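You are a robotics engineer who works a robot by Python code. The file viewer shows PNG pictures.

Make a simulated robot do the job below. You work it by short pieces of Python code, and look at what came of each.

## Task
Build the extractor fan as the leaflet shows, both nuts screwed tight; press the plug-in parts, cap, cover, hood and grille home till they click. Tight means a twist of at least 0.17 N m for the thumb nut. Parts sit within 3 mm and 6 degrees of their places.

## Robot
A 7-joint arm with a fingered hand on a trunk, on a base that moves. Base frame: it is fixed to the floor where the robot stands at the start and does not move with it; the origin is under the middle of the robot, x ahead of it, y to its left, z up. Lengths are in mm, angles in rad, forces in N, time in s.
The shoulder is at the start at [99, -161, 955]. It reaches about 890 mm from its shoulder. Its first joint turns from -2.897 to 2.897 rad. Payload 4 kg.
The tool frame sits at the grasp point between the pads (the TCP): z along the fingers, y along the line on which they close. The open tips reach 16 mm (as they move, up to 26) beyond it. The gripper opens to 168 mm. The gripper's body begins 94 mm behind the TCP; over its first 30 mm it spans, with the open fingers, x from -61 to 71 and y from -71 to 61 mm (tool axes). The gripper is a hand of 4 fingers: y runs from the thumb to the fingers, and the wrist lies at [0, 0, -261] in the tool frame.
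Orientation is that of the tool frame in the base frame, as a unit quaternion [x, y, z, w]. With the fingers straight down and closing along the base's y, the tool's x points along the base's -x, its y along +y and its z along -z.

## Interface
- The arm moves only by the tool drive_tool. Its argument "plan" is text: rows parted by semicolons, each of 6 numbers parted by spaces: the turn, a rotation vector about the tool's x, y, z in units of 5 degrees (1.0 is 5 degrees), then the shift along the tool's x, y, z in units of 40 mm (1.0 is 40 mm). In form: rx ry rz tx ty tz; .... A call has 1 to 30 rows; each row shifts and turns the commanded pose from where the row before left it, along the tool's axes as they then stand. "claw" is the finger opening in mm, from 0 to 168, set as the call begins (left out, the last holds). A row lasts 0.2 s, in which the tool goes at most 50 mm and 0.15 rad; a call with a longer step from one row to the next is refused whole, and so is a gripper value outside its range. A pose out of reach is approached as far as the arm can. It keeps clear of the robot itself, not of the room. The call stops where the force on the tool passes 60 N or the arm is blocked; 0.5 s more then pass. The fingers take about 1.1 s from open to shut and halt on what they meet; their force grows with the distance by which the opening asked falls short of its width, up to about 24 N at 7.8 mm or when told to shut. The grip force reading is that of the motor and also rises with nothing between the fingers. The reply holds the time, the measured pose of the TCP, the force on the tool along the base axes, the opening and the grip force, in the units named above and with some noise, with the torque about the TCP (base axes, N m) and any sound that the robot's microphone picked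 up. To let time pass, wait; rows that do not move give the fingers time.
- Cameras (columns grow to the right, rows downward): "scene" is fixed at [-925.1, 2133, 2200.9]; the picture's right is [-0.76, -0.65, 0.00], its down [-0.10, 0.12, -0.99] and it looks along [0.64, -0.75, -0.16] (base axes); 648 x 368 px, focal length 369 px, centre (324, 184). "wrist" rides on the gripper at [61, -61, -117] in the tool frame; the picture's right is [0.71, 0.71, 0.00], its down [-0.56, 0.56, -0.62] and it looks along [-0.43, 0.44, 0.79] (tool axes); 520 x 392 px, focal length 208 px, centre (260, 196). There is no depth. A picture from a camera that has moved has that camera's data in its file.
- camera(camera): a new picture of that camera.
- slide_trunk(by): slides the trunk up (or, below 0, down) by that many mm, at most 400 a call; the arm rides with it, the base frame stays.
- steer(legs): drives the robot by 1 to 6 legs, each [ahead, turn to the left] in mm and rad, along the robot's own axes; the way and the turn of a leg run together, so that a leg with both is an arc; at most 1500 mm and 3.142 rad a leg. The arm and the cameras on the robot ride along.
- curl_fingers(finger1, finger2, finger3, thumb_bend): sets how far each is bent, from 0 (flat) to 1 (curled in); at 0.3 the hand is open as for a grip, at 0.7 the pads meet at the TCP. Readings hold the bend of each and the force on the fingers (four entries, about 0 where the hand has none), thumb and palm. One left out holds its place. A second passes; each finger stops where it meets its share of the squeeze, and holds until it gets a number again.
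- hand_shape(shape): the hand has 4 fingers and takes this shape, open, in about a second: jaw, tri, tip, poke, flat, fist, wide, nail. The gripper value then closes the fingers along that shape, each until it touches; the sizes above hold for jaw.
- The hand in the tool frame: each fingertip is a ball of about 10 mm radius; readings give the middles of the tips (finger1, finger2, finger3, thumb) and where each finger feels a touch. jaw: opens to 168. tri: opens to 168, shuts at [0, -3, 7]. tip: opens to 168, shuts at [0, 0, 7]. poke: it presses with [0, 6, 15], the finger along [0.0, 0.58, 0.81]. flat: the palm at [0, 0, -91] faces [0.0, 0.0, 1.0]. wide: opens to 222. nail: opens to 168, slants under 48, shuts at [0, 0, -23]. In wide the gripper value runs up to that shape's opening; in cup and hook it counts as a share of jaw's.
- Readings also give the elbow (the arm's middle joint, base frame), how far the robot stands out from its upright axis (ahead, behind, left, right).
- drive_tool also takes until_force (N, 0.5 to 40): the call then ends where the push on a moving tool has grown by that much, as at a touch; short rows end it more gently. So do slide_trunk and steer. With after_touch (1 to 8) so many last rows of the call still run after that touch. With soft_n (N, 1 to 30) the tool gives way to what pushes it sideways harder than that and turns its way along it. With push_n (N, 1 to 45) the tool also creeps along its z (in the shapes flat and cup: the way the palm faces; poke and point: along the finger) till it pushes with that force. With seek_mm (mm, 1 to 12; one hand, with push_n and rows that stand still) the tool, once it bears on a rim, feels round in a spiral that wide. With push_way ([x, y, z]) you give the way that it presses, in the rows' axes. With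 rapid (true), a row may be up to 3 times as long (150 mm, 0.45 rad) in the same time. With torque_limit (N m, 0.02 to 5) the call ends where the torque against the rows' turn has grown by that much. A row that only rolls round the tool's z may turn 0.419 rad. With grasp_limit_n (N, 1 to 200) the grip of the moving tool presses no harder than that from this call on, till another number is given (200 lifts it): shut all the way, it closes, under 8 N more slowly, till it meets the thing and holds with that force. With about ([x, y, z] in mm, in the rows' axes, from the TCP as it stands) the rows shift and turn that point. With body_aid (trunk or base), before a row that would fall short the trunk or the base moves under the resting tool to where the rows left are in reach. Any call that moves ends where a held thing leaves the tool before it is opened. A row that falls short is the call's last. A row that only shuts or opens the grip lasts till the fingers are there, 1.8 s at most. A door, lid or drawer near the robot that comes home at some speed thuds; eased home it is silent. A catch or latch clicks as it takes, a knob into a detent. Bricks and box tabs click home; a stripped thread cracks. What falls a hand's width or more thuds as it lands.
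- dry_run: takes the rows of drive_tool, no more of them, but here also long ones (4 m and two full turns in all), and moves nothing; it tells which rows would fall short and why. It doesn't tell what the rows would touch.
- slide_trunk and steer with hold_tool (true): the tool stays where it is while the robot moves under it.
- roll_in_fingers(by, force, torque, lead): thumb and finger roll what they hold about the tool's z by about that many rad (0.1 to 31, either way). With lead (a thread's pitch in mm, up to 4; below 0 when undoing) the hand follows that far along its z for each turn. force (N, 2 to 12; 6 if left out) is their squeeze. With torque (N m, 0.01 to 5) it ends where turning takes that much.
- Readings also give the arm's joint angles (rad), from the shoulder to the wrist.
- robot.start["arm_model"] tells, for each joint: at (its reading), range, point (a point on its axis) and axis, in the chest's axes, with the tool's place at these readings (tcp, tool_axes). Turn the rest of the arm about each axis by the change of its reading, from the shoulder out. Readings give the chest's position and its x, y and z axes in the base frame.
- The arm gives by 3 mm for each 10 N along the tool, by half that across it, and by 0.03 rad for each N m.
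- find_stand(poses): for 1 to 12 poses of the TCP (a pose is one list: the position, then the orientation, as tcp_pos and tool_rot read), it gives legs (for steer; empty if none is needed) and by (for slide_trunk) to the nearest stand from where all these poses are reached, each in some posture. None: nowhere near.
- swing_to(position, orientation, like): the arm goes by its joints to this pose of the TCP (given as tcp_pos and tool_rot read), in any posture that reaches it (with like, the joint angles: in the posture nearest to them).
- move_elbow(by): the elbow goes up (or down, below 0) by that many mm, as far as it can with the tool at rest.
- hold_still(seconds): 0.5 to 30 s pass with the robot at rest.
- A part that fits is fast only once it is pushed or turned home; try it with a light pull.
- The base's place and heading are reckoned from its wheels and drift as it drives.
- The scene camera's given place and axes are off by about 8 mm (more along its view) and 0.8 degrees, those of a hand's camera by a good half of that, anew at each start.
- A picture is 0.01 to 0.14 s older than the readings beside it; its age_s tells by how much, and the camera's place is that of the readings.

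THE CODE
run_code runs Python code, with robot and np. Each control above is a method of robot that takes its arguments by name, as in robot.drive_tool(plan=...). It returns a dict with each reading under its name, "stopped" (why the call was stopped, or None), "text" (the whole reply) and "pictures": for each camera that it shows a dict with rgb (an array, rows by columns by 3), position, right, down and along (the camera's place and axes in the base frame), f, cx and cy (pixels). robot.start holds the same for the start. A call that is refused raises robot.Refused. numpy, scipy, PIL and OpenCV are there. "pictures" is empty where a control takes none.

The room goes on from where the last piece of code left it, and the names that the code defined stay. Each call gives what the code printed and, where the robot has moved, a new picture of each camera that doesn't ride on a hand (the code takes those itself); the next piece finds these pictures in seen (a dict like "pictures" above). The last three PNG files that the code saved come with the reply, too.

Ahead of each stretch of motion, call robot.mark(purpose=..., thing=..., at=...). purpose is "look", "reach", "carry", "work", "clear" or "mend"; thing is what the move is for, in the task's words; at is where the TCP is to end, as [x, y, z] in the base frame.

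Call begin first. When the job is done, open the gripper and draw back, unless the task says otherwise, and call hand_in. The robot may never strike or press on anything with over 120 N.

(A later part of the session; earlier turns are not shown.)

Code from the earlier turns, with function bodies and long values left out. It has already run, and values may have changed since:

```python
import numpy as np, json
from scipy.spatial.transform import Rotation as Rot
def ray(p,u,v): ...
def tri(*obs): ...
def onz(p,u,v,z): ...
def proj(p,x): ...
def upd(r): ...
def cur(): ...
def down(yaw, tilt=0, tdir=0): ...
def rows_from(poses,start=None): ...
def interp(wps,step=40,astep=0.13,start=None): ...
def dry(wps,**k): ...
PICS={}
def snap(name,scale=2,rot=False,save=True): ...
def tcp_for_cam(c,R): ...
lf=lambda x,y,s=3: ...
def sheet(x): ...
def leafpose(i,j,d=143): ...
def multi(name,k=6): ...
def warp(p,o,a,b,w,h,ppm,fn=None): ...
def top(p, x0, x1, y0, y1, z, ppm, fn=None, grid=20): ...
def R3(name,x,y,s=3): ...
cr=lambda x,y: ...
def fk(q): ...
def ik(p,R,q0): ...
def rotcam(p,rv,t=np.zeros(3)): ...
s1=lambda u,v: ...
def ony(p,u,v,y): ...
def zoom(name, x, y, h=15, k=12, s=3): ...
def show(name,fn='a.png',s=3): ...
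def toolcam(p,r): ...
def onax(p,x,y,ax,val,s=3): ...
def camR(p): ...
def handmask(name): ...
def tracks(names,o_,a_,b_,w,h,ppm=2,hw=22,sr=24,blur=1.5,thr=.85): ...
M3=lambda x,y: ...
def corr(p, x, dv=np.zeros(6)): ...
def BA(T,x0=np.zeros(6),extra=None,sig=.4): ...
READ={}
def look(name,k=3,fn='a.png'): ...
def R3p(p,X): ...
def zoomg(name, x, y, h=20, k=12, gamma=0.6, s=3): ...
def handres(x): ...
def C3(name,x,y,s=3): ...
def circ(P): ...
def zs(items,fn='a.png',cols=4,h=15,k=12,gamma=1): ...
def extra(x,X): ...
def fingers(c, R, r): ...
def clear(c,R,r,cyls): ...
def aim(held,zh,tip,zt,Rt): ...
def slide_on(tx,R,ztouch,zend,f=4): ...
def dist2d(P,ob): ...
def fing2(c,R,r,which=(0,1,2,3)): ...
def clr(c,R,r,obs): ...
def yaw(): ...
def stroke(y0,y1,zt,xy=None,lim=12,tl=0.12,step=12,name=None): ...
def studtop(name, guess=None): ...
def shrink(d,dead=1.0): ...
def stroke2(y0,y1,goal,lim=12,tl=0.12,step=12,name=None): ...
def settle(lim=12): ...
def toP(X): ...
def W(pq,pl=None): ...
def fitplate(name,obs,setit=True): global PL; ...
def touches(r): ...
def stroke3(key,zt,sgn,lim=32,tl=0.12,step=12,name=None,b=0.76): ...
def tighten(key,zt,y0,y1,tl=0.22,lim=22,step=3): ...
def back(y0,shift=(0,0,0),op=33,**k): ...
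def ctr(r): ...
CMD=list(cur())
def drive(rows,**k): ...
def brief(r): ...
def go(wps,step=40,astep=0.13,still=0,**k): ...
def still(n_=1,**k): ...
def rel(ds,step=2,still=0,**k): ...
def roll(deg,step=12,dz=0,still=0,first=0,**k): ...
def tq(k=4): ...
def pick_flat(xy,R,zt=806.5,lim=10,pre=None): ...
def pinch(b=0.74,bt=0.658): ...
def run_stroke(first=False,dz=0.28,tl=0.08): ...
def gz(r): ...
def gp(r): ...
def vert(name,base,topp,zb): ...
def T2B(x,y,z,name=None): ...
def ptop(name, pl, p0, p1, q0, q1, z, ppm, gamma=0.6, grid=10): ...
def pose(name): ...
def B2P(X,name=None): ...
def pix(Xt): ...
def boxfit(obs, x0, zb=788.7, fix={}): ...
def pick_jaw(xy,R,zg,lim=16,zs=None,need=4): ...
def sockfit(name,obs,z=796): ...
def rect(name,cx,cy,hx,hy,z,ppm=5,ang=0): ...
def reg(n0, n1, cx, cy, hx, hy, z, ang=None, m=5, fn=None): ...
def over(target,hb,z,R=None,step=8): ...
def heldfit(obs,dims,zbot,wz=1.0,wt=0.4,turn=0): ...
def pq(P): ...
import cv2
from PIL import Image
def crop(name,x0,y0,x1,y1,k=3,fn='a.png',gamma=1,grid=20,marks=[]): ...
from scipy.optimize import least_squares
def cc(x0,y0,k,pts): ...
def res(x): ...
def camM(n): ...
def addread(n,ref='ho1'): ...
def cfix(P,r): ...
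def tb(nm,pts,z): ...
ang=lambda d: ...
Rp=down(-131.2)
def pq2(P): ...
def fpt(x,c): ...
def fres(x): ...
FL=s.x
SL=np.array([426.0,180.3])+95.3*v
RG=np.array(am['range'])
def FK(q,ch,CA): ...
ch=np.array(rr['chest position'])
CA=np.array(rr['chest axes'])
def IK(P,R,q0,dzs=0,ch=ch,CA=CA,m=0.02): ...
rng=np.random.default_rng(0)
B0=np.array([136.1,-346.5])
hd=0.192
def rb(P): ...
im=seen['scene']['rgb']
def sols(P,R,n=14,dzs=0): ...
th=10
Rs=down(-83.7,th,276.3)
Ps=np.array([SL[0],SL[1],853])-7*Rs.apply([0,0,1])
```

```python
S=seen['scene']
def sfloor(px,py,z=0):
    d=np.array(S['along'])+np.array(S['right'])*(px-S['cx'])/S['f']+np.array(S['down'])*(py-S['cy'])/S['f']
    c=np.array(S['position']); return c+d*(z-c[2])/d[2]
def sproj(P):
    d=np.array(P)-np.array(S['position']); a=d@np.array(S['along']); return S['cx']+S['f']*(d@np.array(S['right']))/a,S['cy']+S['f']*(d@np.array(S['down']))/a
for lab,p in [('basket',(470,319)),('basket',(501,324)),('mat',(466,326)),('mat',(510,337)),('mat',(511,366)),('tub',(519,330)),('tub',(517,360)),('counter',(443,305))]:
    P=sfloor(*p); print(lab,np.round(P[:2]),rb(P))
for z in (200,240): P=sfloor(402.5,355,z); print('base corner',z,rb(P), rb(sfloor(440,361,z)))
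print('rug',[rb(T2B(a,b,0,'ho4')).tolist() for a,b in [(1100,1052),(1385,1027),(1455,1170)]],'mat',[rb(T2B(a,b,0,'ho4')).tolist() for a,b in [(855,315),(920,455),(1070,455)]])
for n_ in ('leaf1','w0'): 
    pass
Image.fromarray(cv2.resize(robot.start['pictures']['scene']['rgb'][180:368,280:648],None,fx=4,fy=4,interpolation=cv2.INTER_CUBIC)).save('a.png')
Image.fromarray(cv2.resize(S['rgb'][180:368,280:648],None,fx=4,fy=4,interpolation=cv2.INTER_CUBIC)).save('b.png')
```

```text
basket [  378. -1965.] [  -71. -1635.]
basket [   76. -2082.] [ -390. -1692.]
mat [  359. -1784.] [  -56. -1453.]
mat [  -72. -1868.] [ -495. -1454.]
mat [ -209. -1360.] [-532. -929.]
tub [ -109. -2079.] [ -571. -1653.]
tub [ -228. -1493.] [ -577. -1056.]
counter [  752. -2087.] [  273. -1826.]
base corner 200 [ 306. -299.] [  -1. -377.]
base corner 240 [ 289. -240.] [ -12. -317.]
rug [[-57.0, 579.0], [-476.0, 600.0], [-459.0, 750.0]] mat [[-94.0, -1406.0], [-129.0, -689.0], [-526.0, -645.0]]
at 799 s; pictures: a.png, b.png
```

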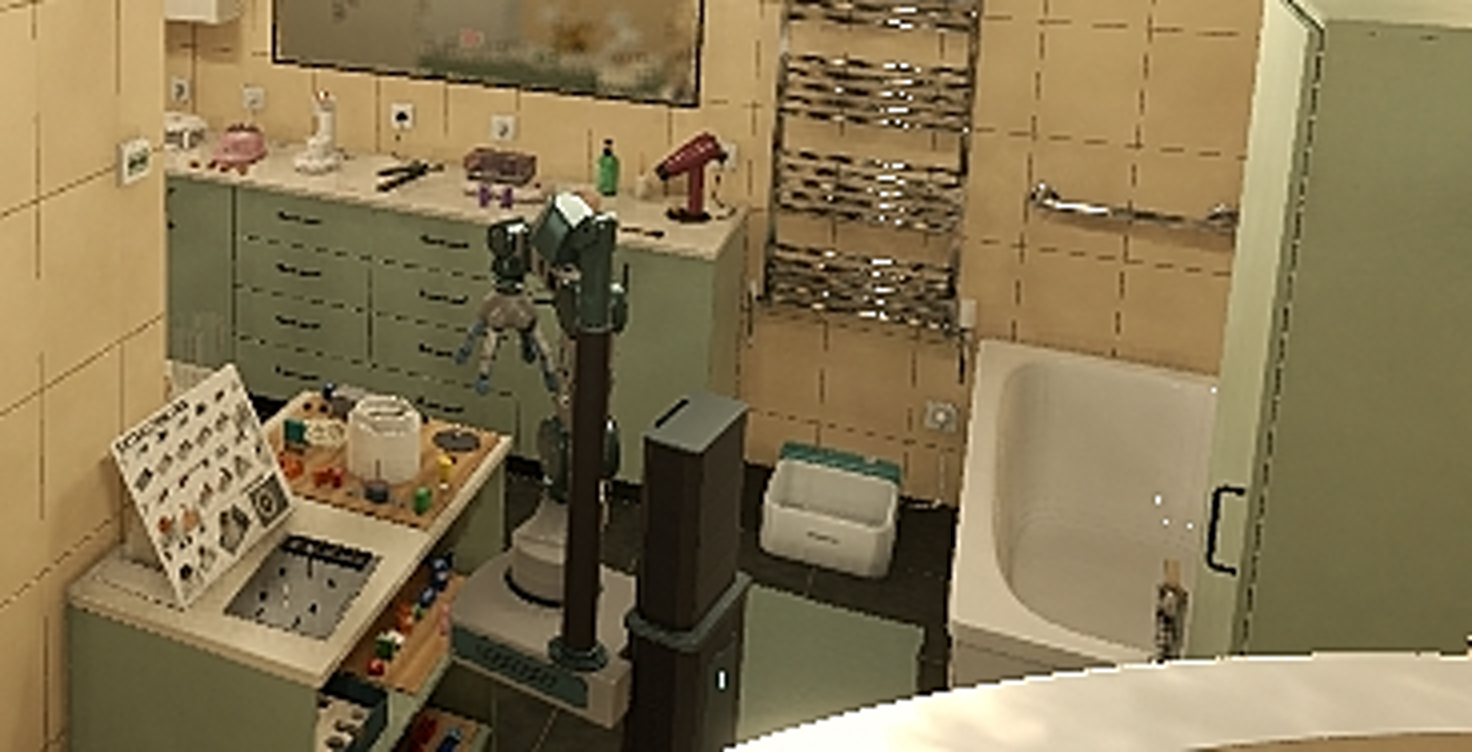

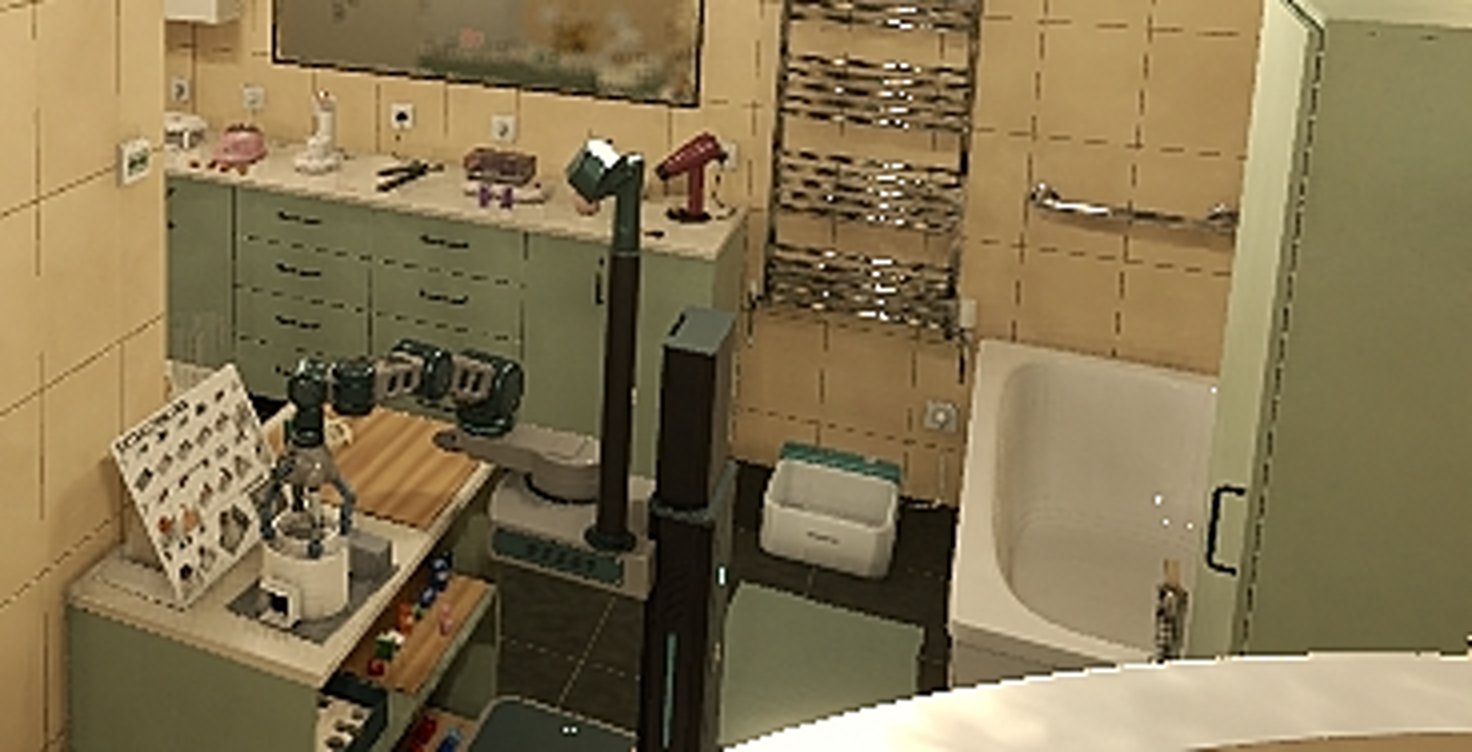

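```python
print(sproj((426,180,914)), sproj((351.5,-7.5,785.5)))
def floormap(nm,z=0,x0=-1100,x1=400,y0=-900,y1=1100,st=4):
    xs=np.arange(x1,x0,-st); ys=np.arange(y1,y0,-st); X,Y=np.meshgrid(xs,ys,indexing='ij')
    P=np.stack([B0[0]+X*np.cos(hd)-Y*np.sin(hd),B0[1]+X*np.sin(hd)+Y*np.cos(hd),np.full(X.shape,z)],-1)
    p=PICS[nm]; d=P-np.array(p['position']); a=d@np.array(p['along'])
    uu=p['cx']+p['f']*(d@np.array(p['right']))/a; vv=p['cy']+p['f']*(d@np.array(p['down']))/a
    uu[a<=1]=-10
    im=cv2.remap(p['rgb'],uu.astype(np.float32),vv.astype(np.float32),cv2.INTER_LINEAR); im=(255*(im/255.)**0.6).astype(np.uint8)
    for gx in range(-1000,400,200):
        for gy in range(-800,1100,200): cv2.circle(im,((y1-gy)//st,(x1-gx)//st),2 if (gx,gy)!=(0,0) else 5,(255,0,0),-1)
    cv2.putText(im,nm,(5,15),cv2.FONT_HERSHEY_SIMPLEX,0.5,(0,255,0),1)
    return im
# pictures that look toward the robot's rear
c=[]
for n_,p in PICS.items():
    al=np.array(p['along']); c.append((al[:2]@np.array([-np.cos(hd),-np.sin(hd)]),n_))
c.sort(reverse=True); print([(round(a,2),n_) for a,n_ in c[:30]])
names=['ho4','ho1','sp11']+[c[0][1],c[3][1],c[8][1]]
Image.fromarray(np.vstack([np.hstack([floormap(n_) for n_ in names[:3]]),np.hstack([floormap(n_) for n_ in names[3:]])])).save('a.png')
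```

```text
(np.float64(360.1992786773551), np.float64(315.37391958767495)) (np.float64(383.5756644724531), np.float64(325.4434584369616))
[(np.float64(0.47), 'rd5'), (np.float64(0.47), 'rd9'), (np.float64(0.45), 'rd6'), (np.float64(0.45), 'rd7'), (np.float64(0.45), 'rd8'), (np.float64(0.44), 'rd10'), (np.float64(0.35), 'rd1'), (np.float64(0.33), 'rd3'), (np.float64(0.33), 'rd4'), (np.float64(0.33), 'rd2'), (np.float64(0.28), 'n1f'), (np.float64(0.18), 'm7'), (np.float64(0.18), 'm6'), (np.float64(0.18), 'm5'), (np.float64(0.17), 'm4'), (np.float64(0.17), 'n1E'), (np.float64(0.16), 'n2t'), (np.float64(0.13), 'n2s18'), (np.float64(0.13), 'n2s20'), (np.float64(0.13), 'n2s16'), (np.float64(0.13), 'n2s7'), (np.float64(0.13), 'n2s12'), (np.float64(0.13), 'n2e'), (np.float64(0.12), 'n1s'), (np.float64(0.12), 'n1t'), (np.float64(0.12), 'n1r'), (np.float64(0.12), 'n1y'), (np.float64(0.12), 'n1u'), (np.float64(0.11), 'n1x'), (np.float64(0.11), 'n1q')]
at 799 s; pictures: a.png
```

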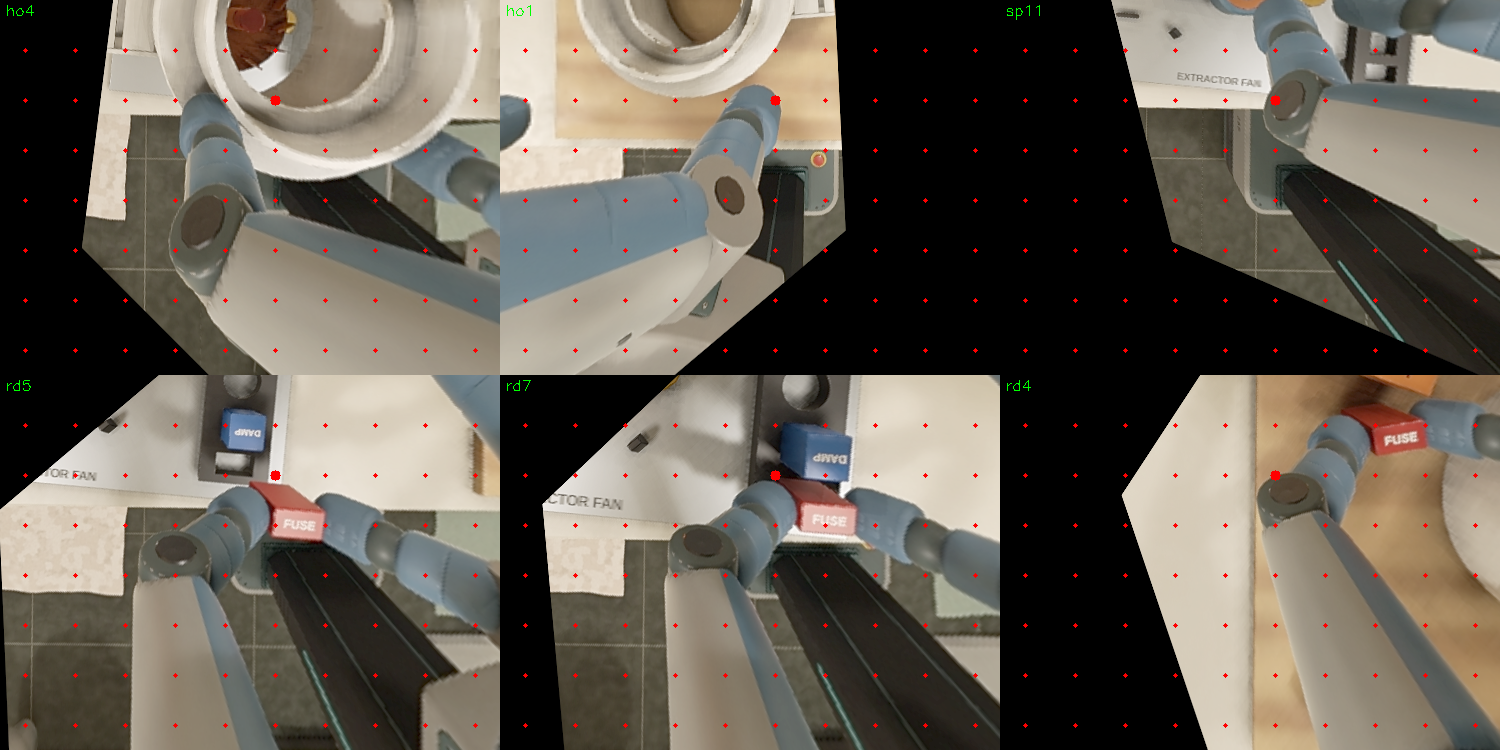

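```python
robot.mark(purpose='clear',thing='hood',at=[426.3,180.5,965])
r=still(2,claw=126)
CMD[0]=cur()[0]
r=go([((426.3,180.5,965),Rp,25)])
look('ho6',fn='b.png')
th=15
Rk=down(-79.6,th,280.4); zk=Rk.apply([0,0,1]); Pk=np.array([FL[0],FL[1],852])-7*zk
robot.mark(purpose='reach',thing='flap',at=[float(x) for x in np.round(Pk,1)])
r=robot.hand_shape(shape='tip'); upd(r); print(r['bend'],r['fingertips'])
wp=[((500,-60,985),down(-112,th/3,280)),((660,-225,960),down(-92,th*0.8,280)),(Pk+[0,0,42],Rk)]
print(dry(wp)['text'][:200])
```

```text
ok | 800.4 [427.6, 180.9, 912.4] [-0.2, -0.1, 0.4] [-0.01, -0.05, 0.03] 126.9 0.0 | yaw -131.3 tilt 0.0 0.0 | off [1.3 0.  0.6] | ff [0.0, 0.1, 0.0, 0.1, 0.0]
     mean force: [-0.44, -0.87, -0.5]
ok | 801.3 [424.4, 180.5, 964.4] [-0.1, 0.2, -0.4] [0.02, -0.01, 0.02] 126.9 0.0 | yaw -131.3 tilt 0.0 0.0 | off [-1.3  0.  -0.4] | ff [0.0, 0.0, 0.0, 0.1, 0.0]
[0.06, 0.3, 0.08, 0.3] [[122.7, -0.2, -11.3], [-0.1, 93.5, 7.1], [-119.7, -0.1, -8.2], [-0.2, -92.7, 7.0]]
16 every row is in reach
fingertips at the last pose, as now bent (base frame): [[740.0, -120.0, 882.0], [855.0, -225.0, 896.0], [783.0, -352.0, 942.0], [671.0, -259.0, 896.0]]
every row is in reach
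fingertips at the last pose, as now bent (base frame): [[740.0, -120.0, 882.0], [855.0, -225.0, 896.0], [783.0, -352.0, 942.0], [671.0, -259.0, 896.0]]
at 802 s; pictures: scene, b.png
```

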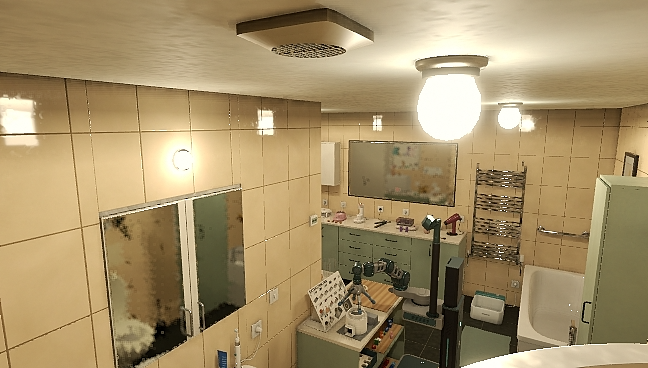

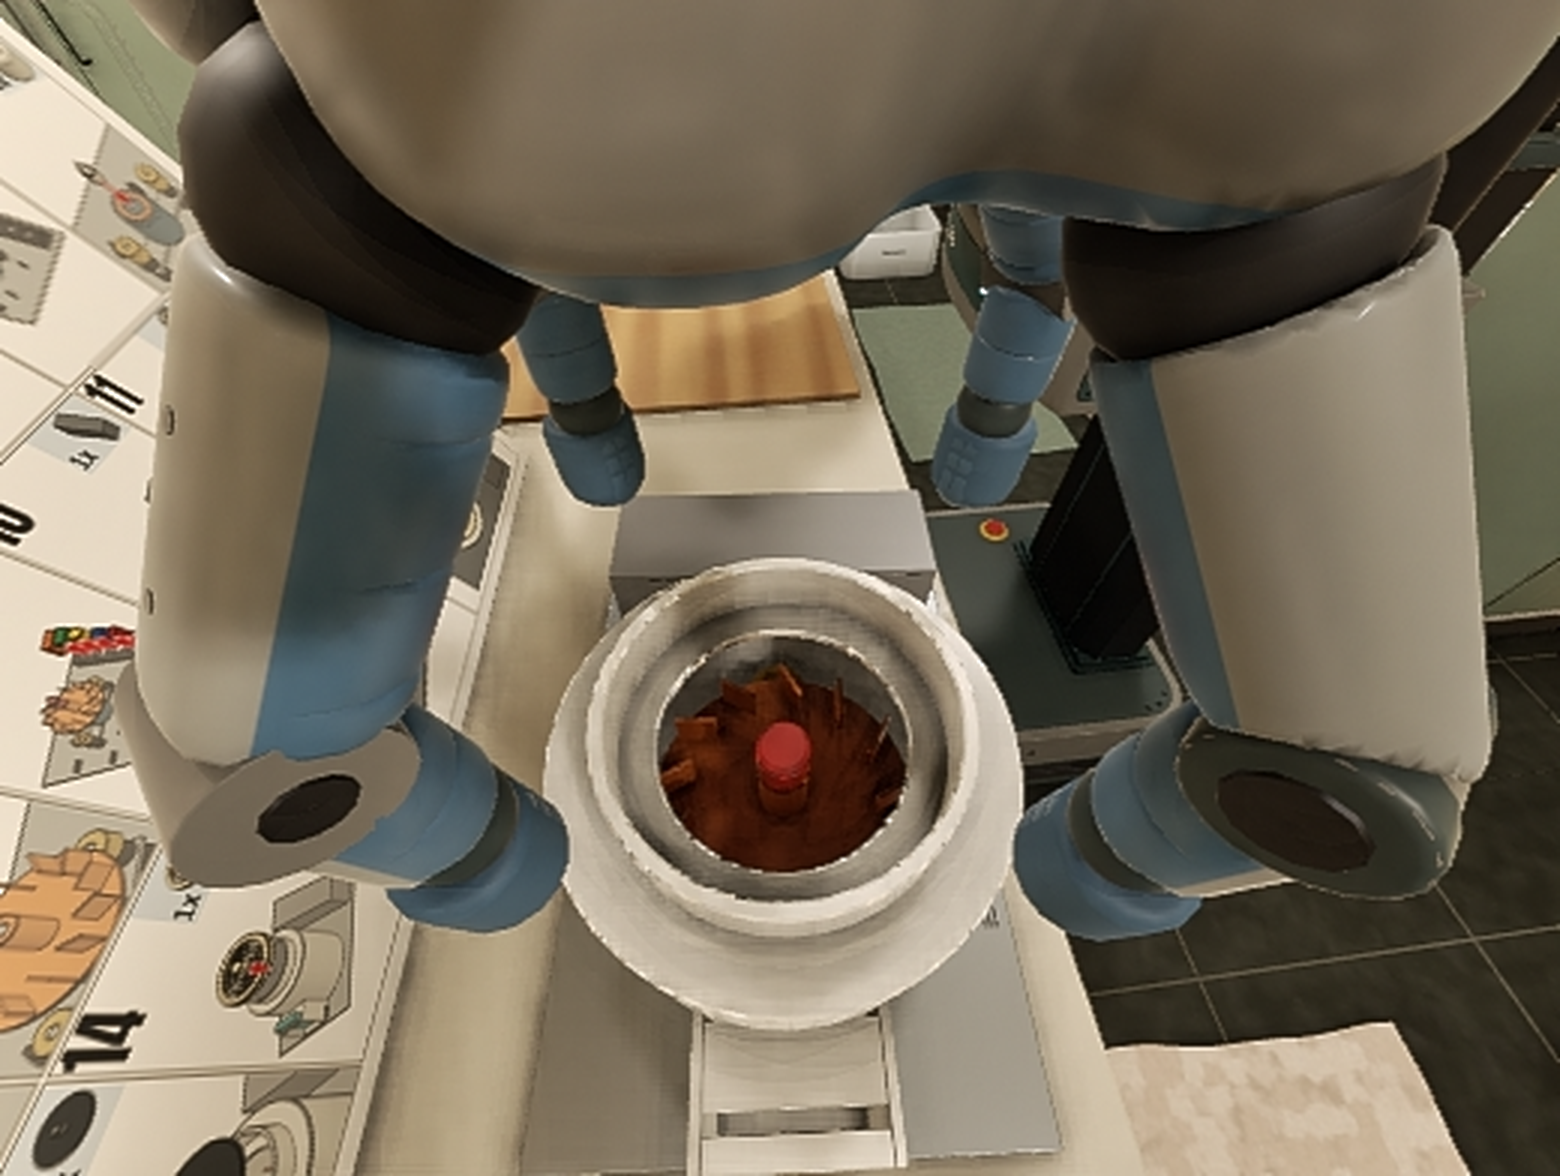

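```python
r=go(wp,claw=76,still=1)
print(r['bend'],r['fingertips'])
look('fl1')
```

```text
ok | 806.1 [761.0, -239.5, 901.4] [0.6, 0.5, 0.3] [-0.03, 0.0, 0.01] 76.7 0.1 | yaw -79.7 tilt -14.9 -2.8 | off [0.1 0.2 0.4] | ff [0.0, 0.1, 0.0, 0.0, 0.1]
[0.04, 0.52, 0.04, 0.52] [[123.5, 0.4, -13.2], [-0.2, 47.4, 6.4], [-124.1, -0.2, -13.0], [0.0, -47.2, 5.3]]
at 806 s; pictures: scene, a.png
```

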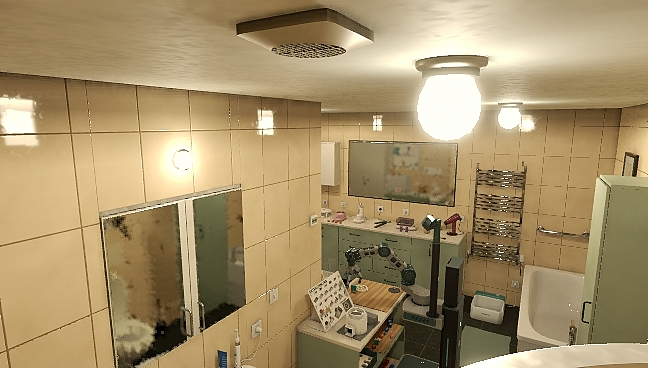

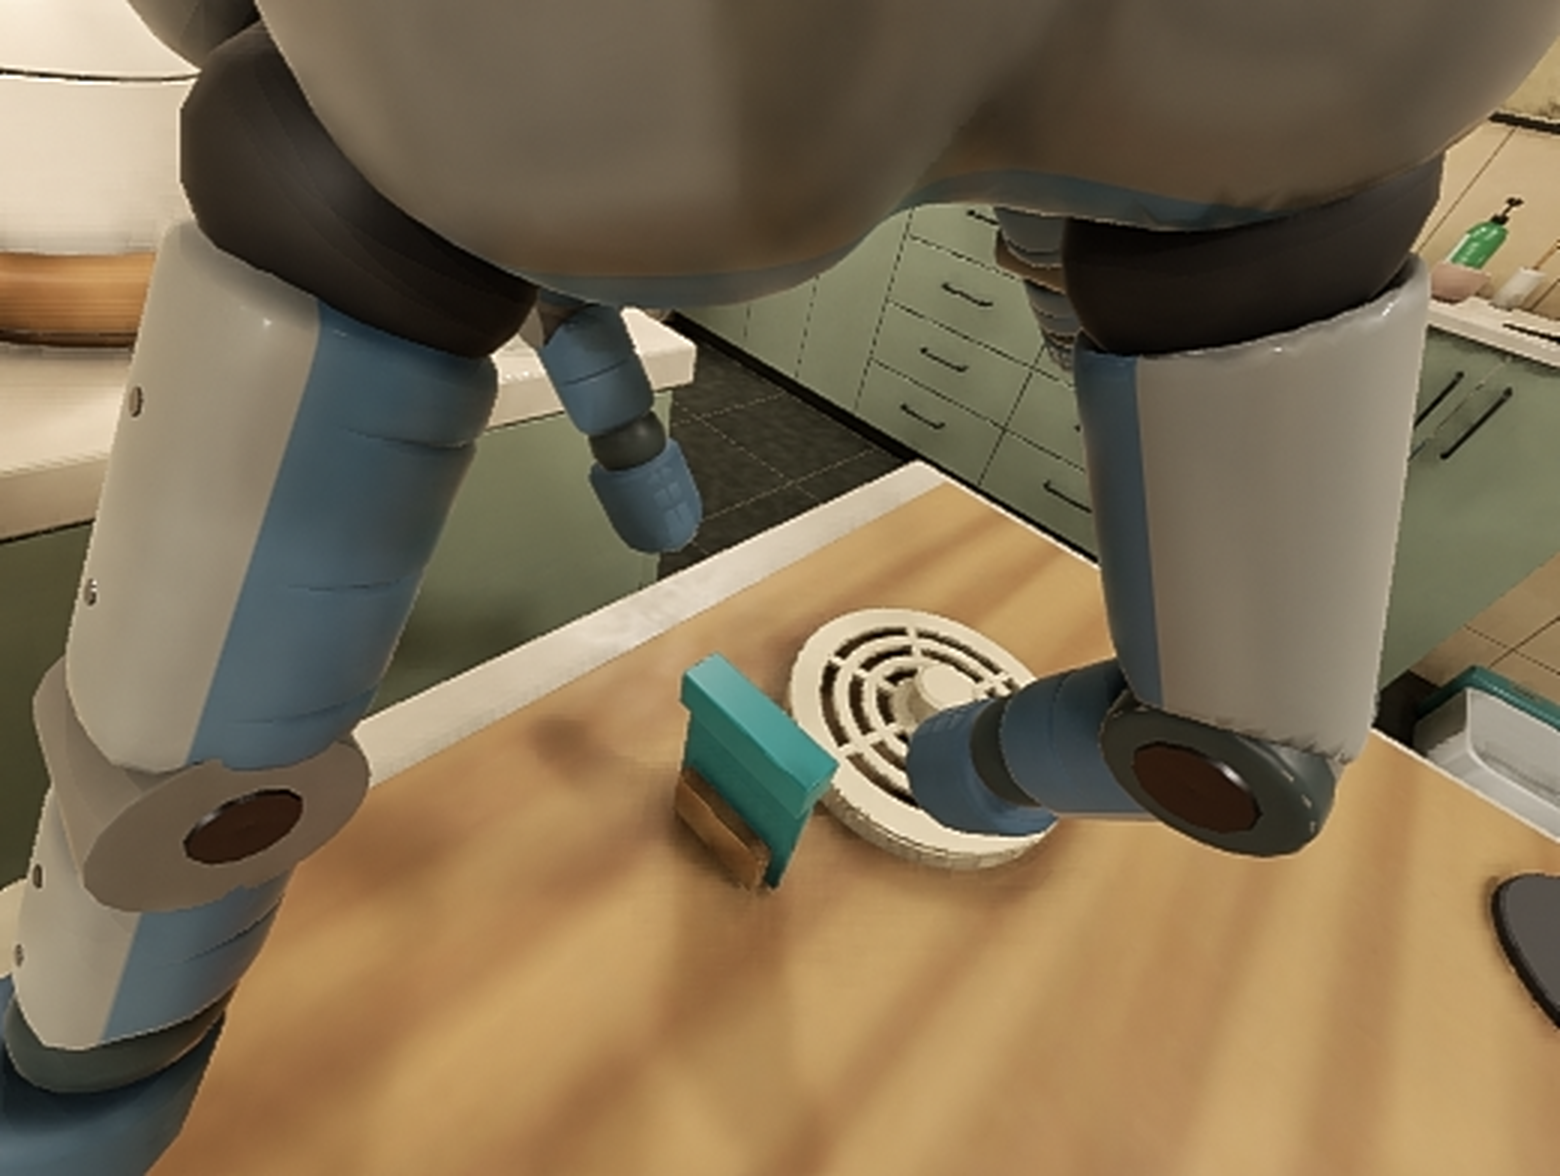

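```python
mk=[tuple(np.array(B2P(fpt(FL,(a,b,c_)),'fl1'))[:2]) for a in (1,-1) for b in (1,-1) for c_ in (0,1)]
crop('fl1',650,630,870,910,5,'a.png',grid=10,marks=mk,gamma=0.8)
```

```text
at 806 s; pictures: a.png
```

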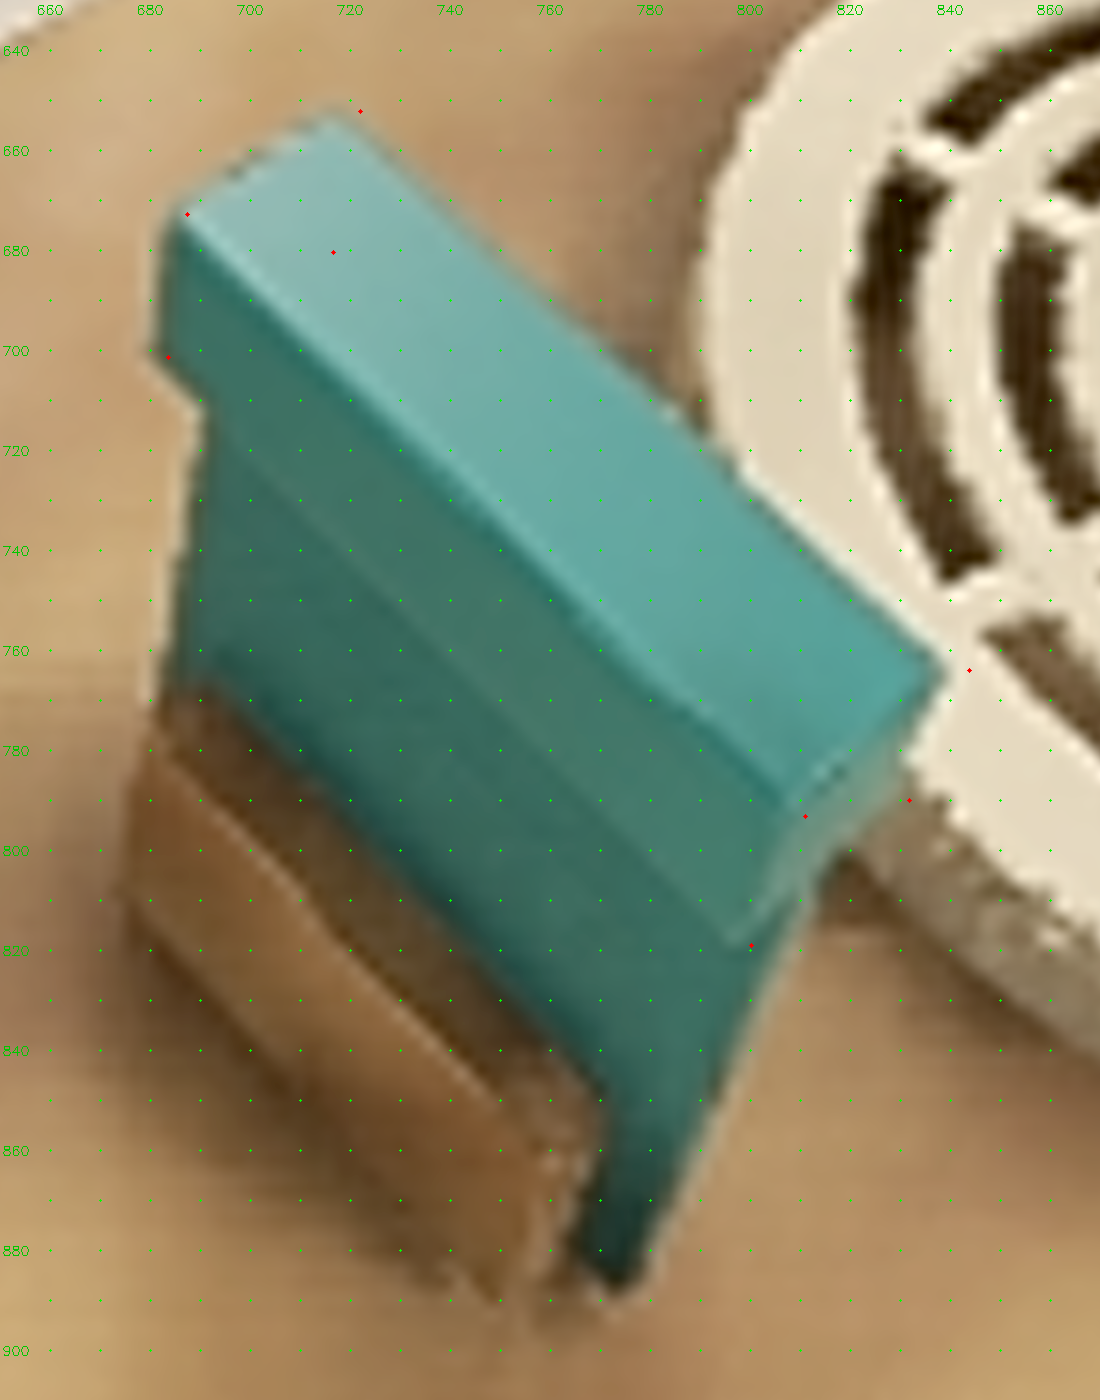

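```python
F1=[('fl1',(1,1,1),(684,672)),('fl1',(1,-1,1),(717,651)),('fl1',(-1,-1,1),(839.5,764)),('fl1',(-1,1,1),(808,792)),('fl1',(1,1,0),(680,701)),('fl1',(-1,1,0),(797,819))]
def fres2(x): return np.concatenate([0.35*fres(x)]+[np.array(B2P(fpt(x,c),n))[:2]-np.array(p) for n,c,p in F1])
s=least_squares(fres2,FL); print(np.round(s.x,1),np.round(s.fun[-12:],1)); FL2=s.x
e=np.array([np.cos(np.radians(FL2[2])),np.sin(np.radians(FL2[2]))]); n=np.array([-e[1],e[0]])
for p in [(772,890),(779,884)]:
    P=T2B(p[0],p[1],788.7,'fl1')[:2]-FL2[:2]; print(np.round([P@e,P@n],1))
```

```text
[ 761.6 -240.8   10.6   49.2   13.   857.6   13.6] [0.5 0.1 1.4 1.  1.2 0.  0.6 0.6 0.7 0.3 0.7 0. ]
[-23.7   1.4]
[-23.9  -1.8]
at 806 s; pictures: none, as the robot has not moved
```

```python
Rk=down(-79.4,th,280.6); zk=Rk.apply([0,0,1]); Pk=np.array([761.7,-240.6,851.5])-6.3*zk; print(Pk)
r=go([(Pk+[0,0,8],Rk,12)],claw=68,grasp_limit_n=8)
d=Pk-cur()[0]
r=rel([(d[0],d[1],d[2],3)],until_force=3)
print(Pk-cur()[0])
look('fl2')
```

```text
[ 761.40005629 -238.99726495  857.58533271]
ok | 807.2 [760.7, -238.9, 866.0] [-1.2, 0.2, 0.3] [0.0, -0.03, -0.03] 66.5 0.2 | yaw -79.7 tilt -15.0 -2.9 | off [-0.5  0.1  0.3] | ff [0.0, 0.1, 0.0, 0.1, 0.0]
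ok | 808.2 [761.6, -239.1, 856.9] [0.6, -1.0, 0.8] [0.02, -0.01, 0.03] 68.2 0.0 | yaw -79.7 tilt -14.9 -3.0 | off [-0.3 -0.  -0.4] | ff [0.0, 0.0, 0.0, 0.0, 0.0]
[-0.19994371  0.10273505  0.68533271]
at 808 s; pictures: scene, a.png
```

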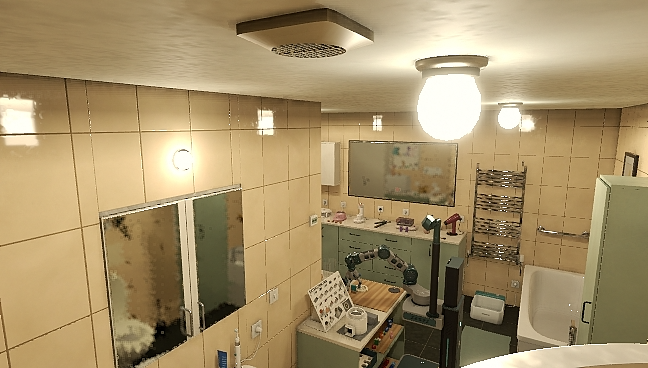

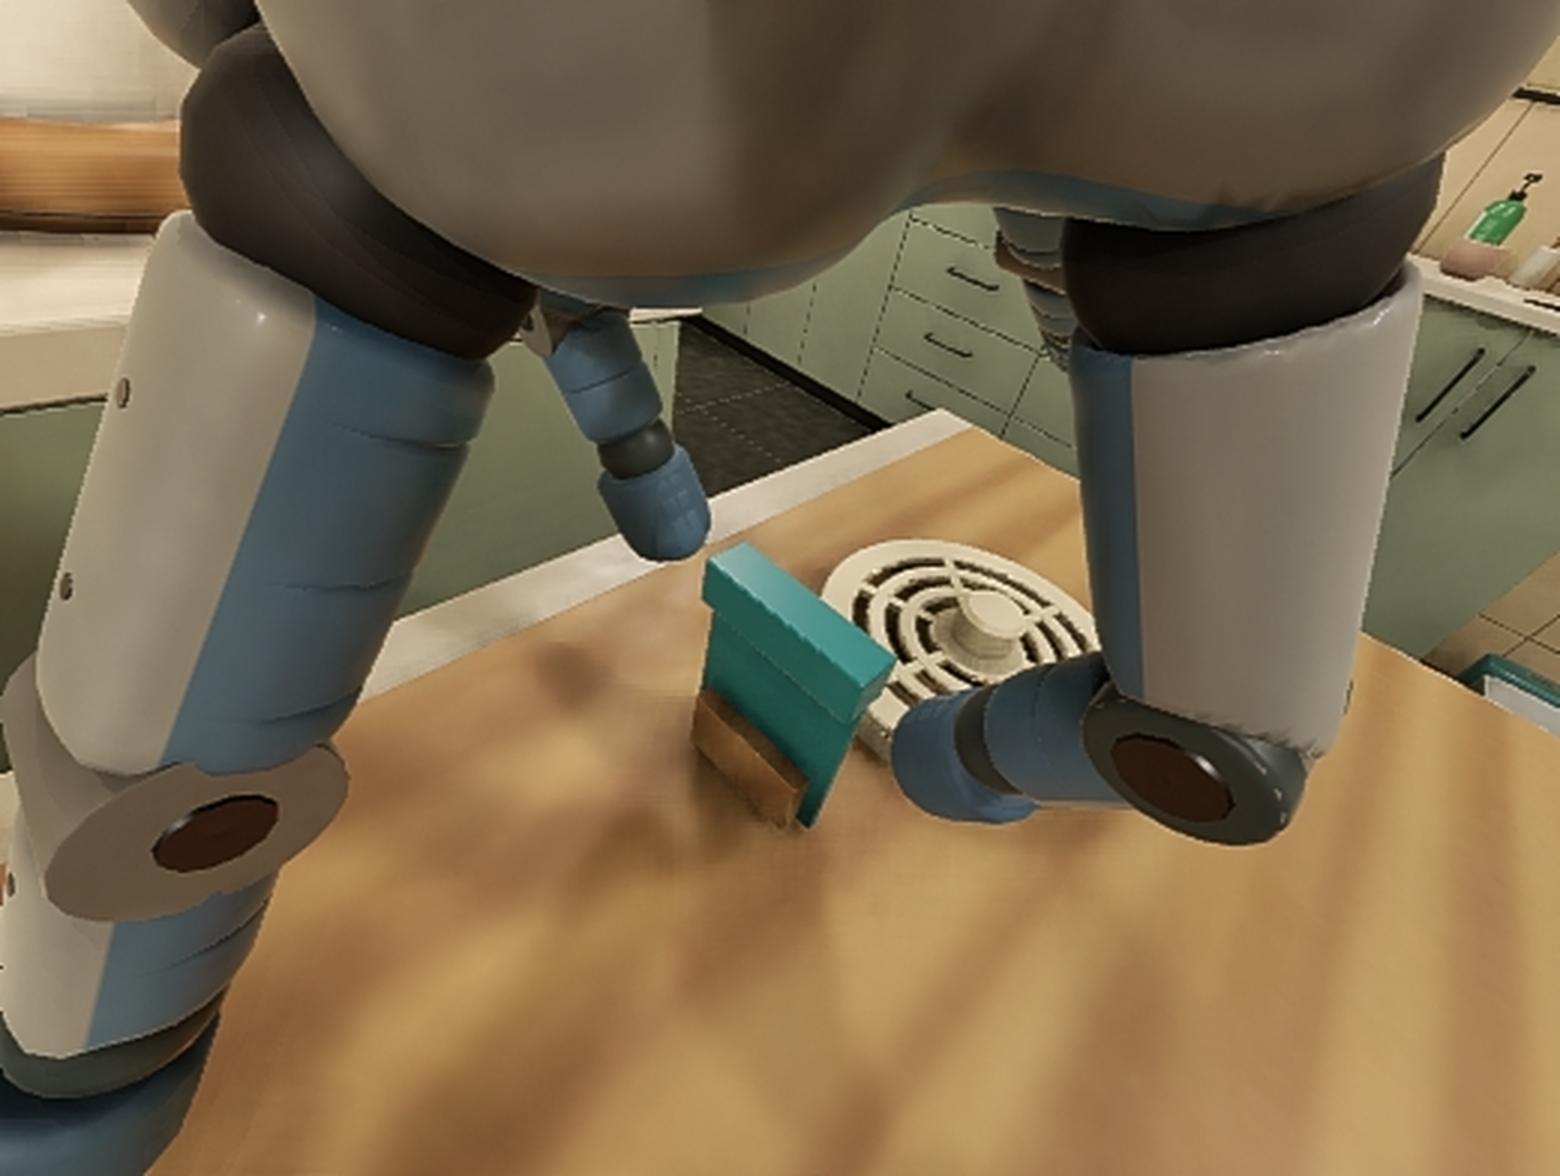

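```python
mk=[tuple(np.array(B2P(fpt(FL2,(a,b,c_)),'fl2'))[:2]) for a in (1,-1) for b in (1,-1) for c_ in (0,1)]
mk+=[tuple(np.array(pix(np.array(t)))[:2]) for t in READ['fl2']['fingertips'][1::2]]
crop('fl2',600,480,1000,850,3,'a.png',grid=20,marks=mk,gamma=0.8)
print(READ['fl2']['fingertips'])
```

```text
[[123.5, 0.4, -13.2], [0.0, 42.8, 7.0], [-124.8, -0.1, -13.0], [0.3, -42.9, 7.4]]
at 808 s; pictures: a.png
```

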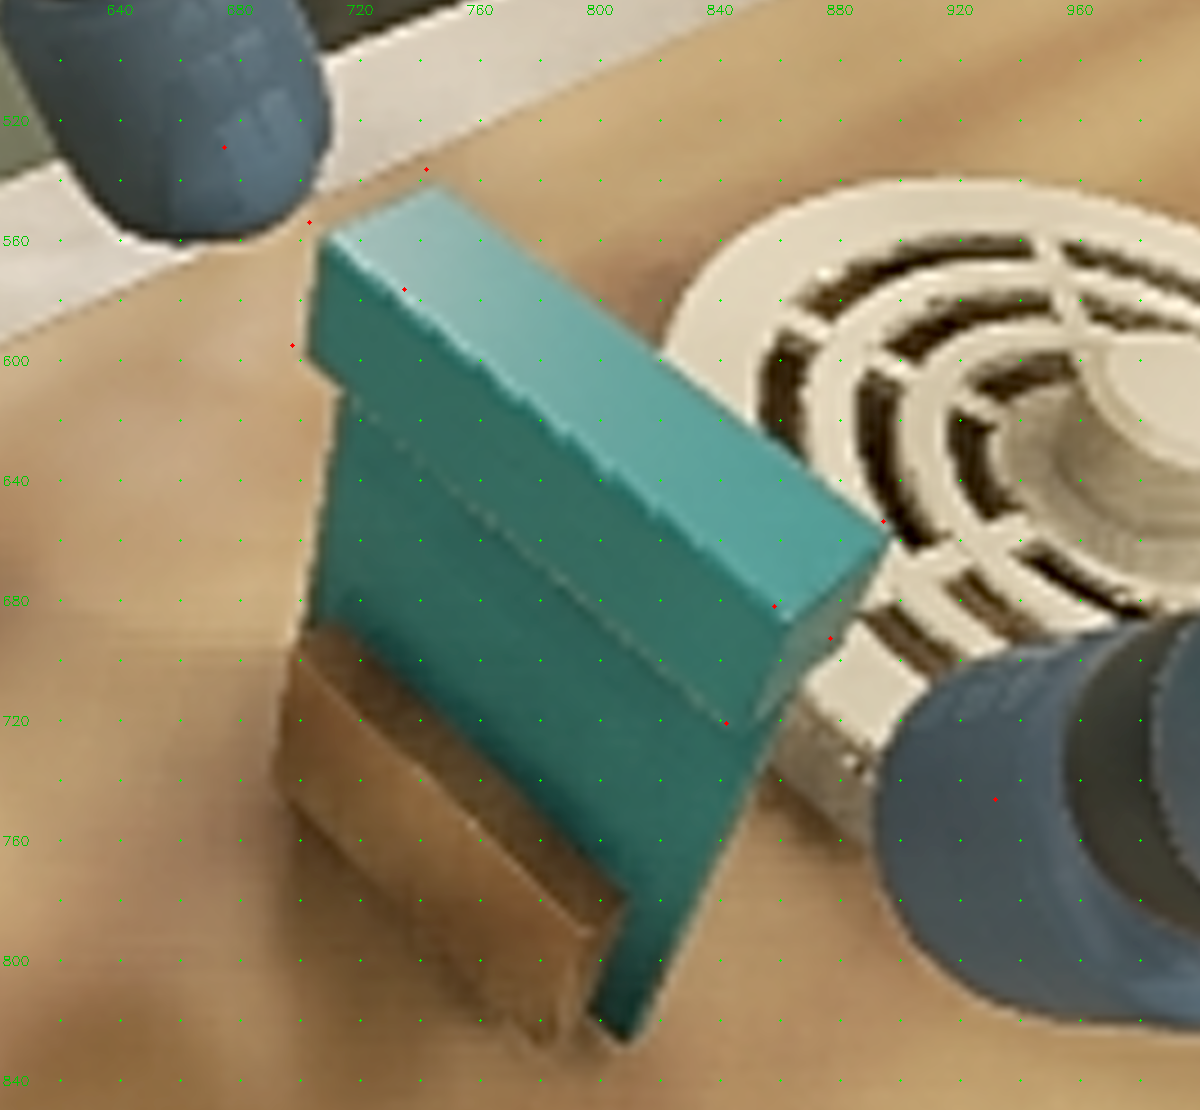

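```python
r=still(5,claw=0,grasp_limit_n=8)
print(r['fingertips'],r['bend'])
look('fl3',fn='b.png')
if r['opening']>38:
    robot.mark(purpose='carry',thing='flap',at=[415.4,277,860])
    r=rel([(0,0,8,4),(0,0,42,10)],still=1)
    look('fl4')
```

```text
ok | 810.7 [761.6, -238.9, 857.0] [-0.6, 0.0, 0.6] [-0.03, 0.01, 0.0] 48.7 7.8 | yaw -79.7 tilt -14.9 -3.0 | off [-0.3  0.2 -0.3] | ff [0.0, 6.9, 0.0, 6.9, 0.1]
     mean force: [-0.13, 0.0, 0.04] | touch: [-, [0.2, 24.9, 5.8], -, [-0.3, -25.2, 6.0]]
[[98.5, -0.6, 4.8], [-0.5, 32.1, 5.5], [-107.3, -0.4, 0.2], [0.4, -31.9, 5.8]] [0.27, 0.59, 0.2, 0.58]
ok | 812.6 [761.4, -239.4, 908.2] [0.8, -0.3, -0.3] [0.02, -0.02, 0.01] 48.7 8.2 | yaw -79.6 tilt -14.7 -2.9 | off [-0.3 -0.2  0.6] | ff [0.0, 6.9, 0.0, 6.9, 0.0]
     touch: [-, [-0.6, 24.9, 6.3], -, [-0.8, -24.5, 5.8]]
at 813 s; pictures: scene, b.png, a.png
```

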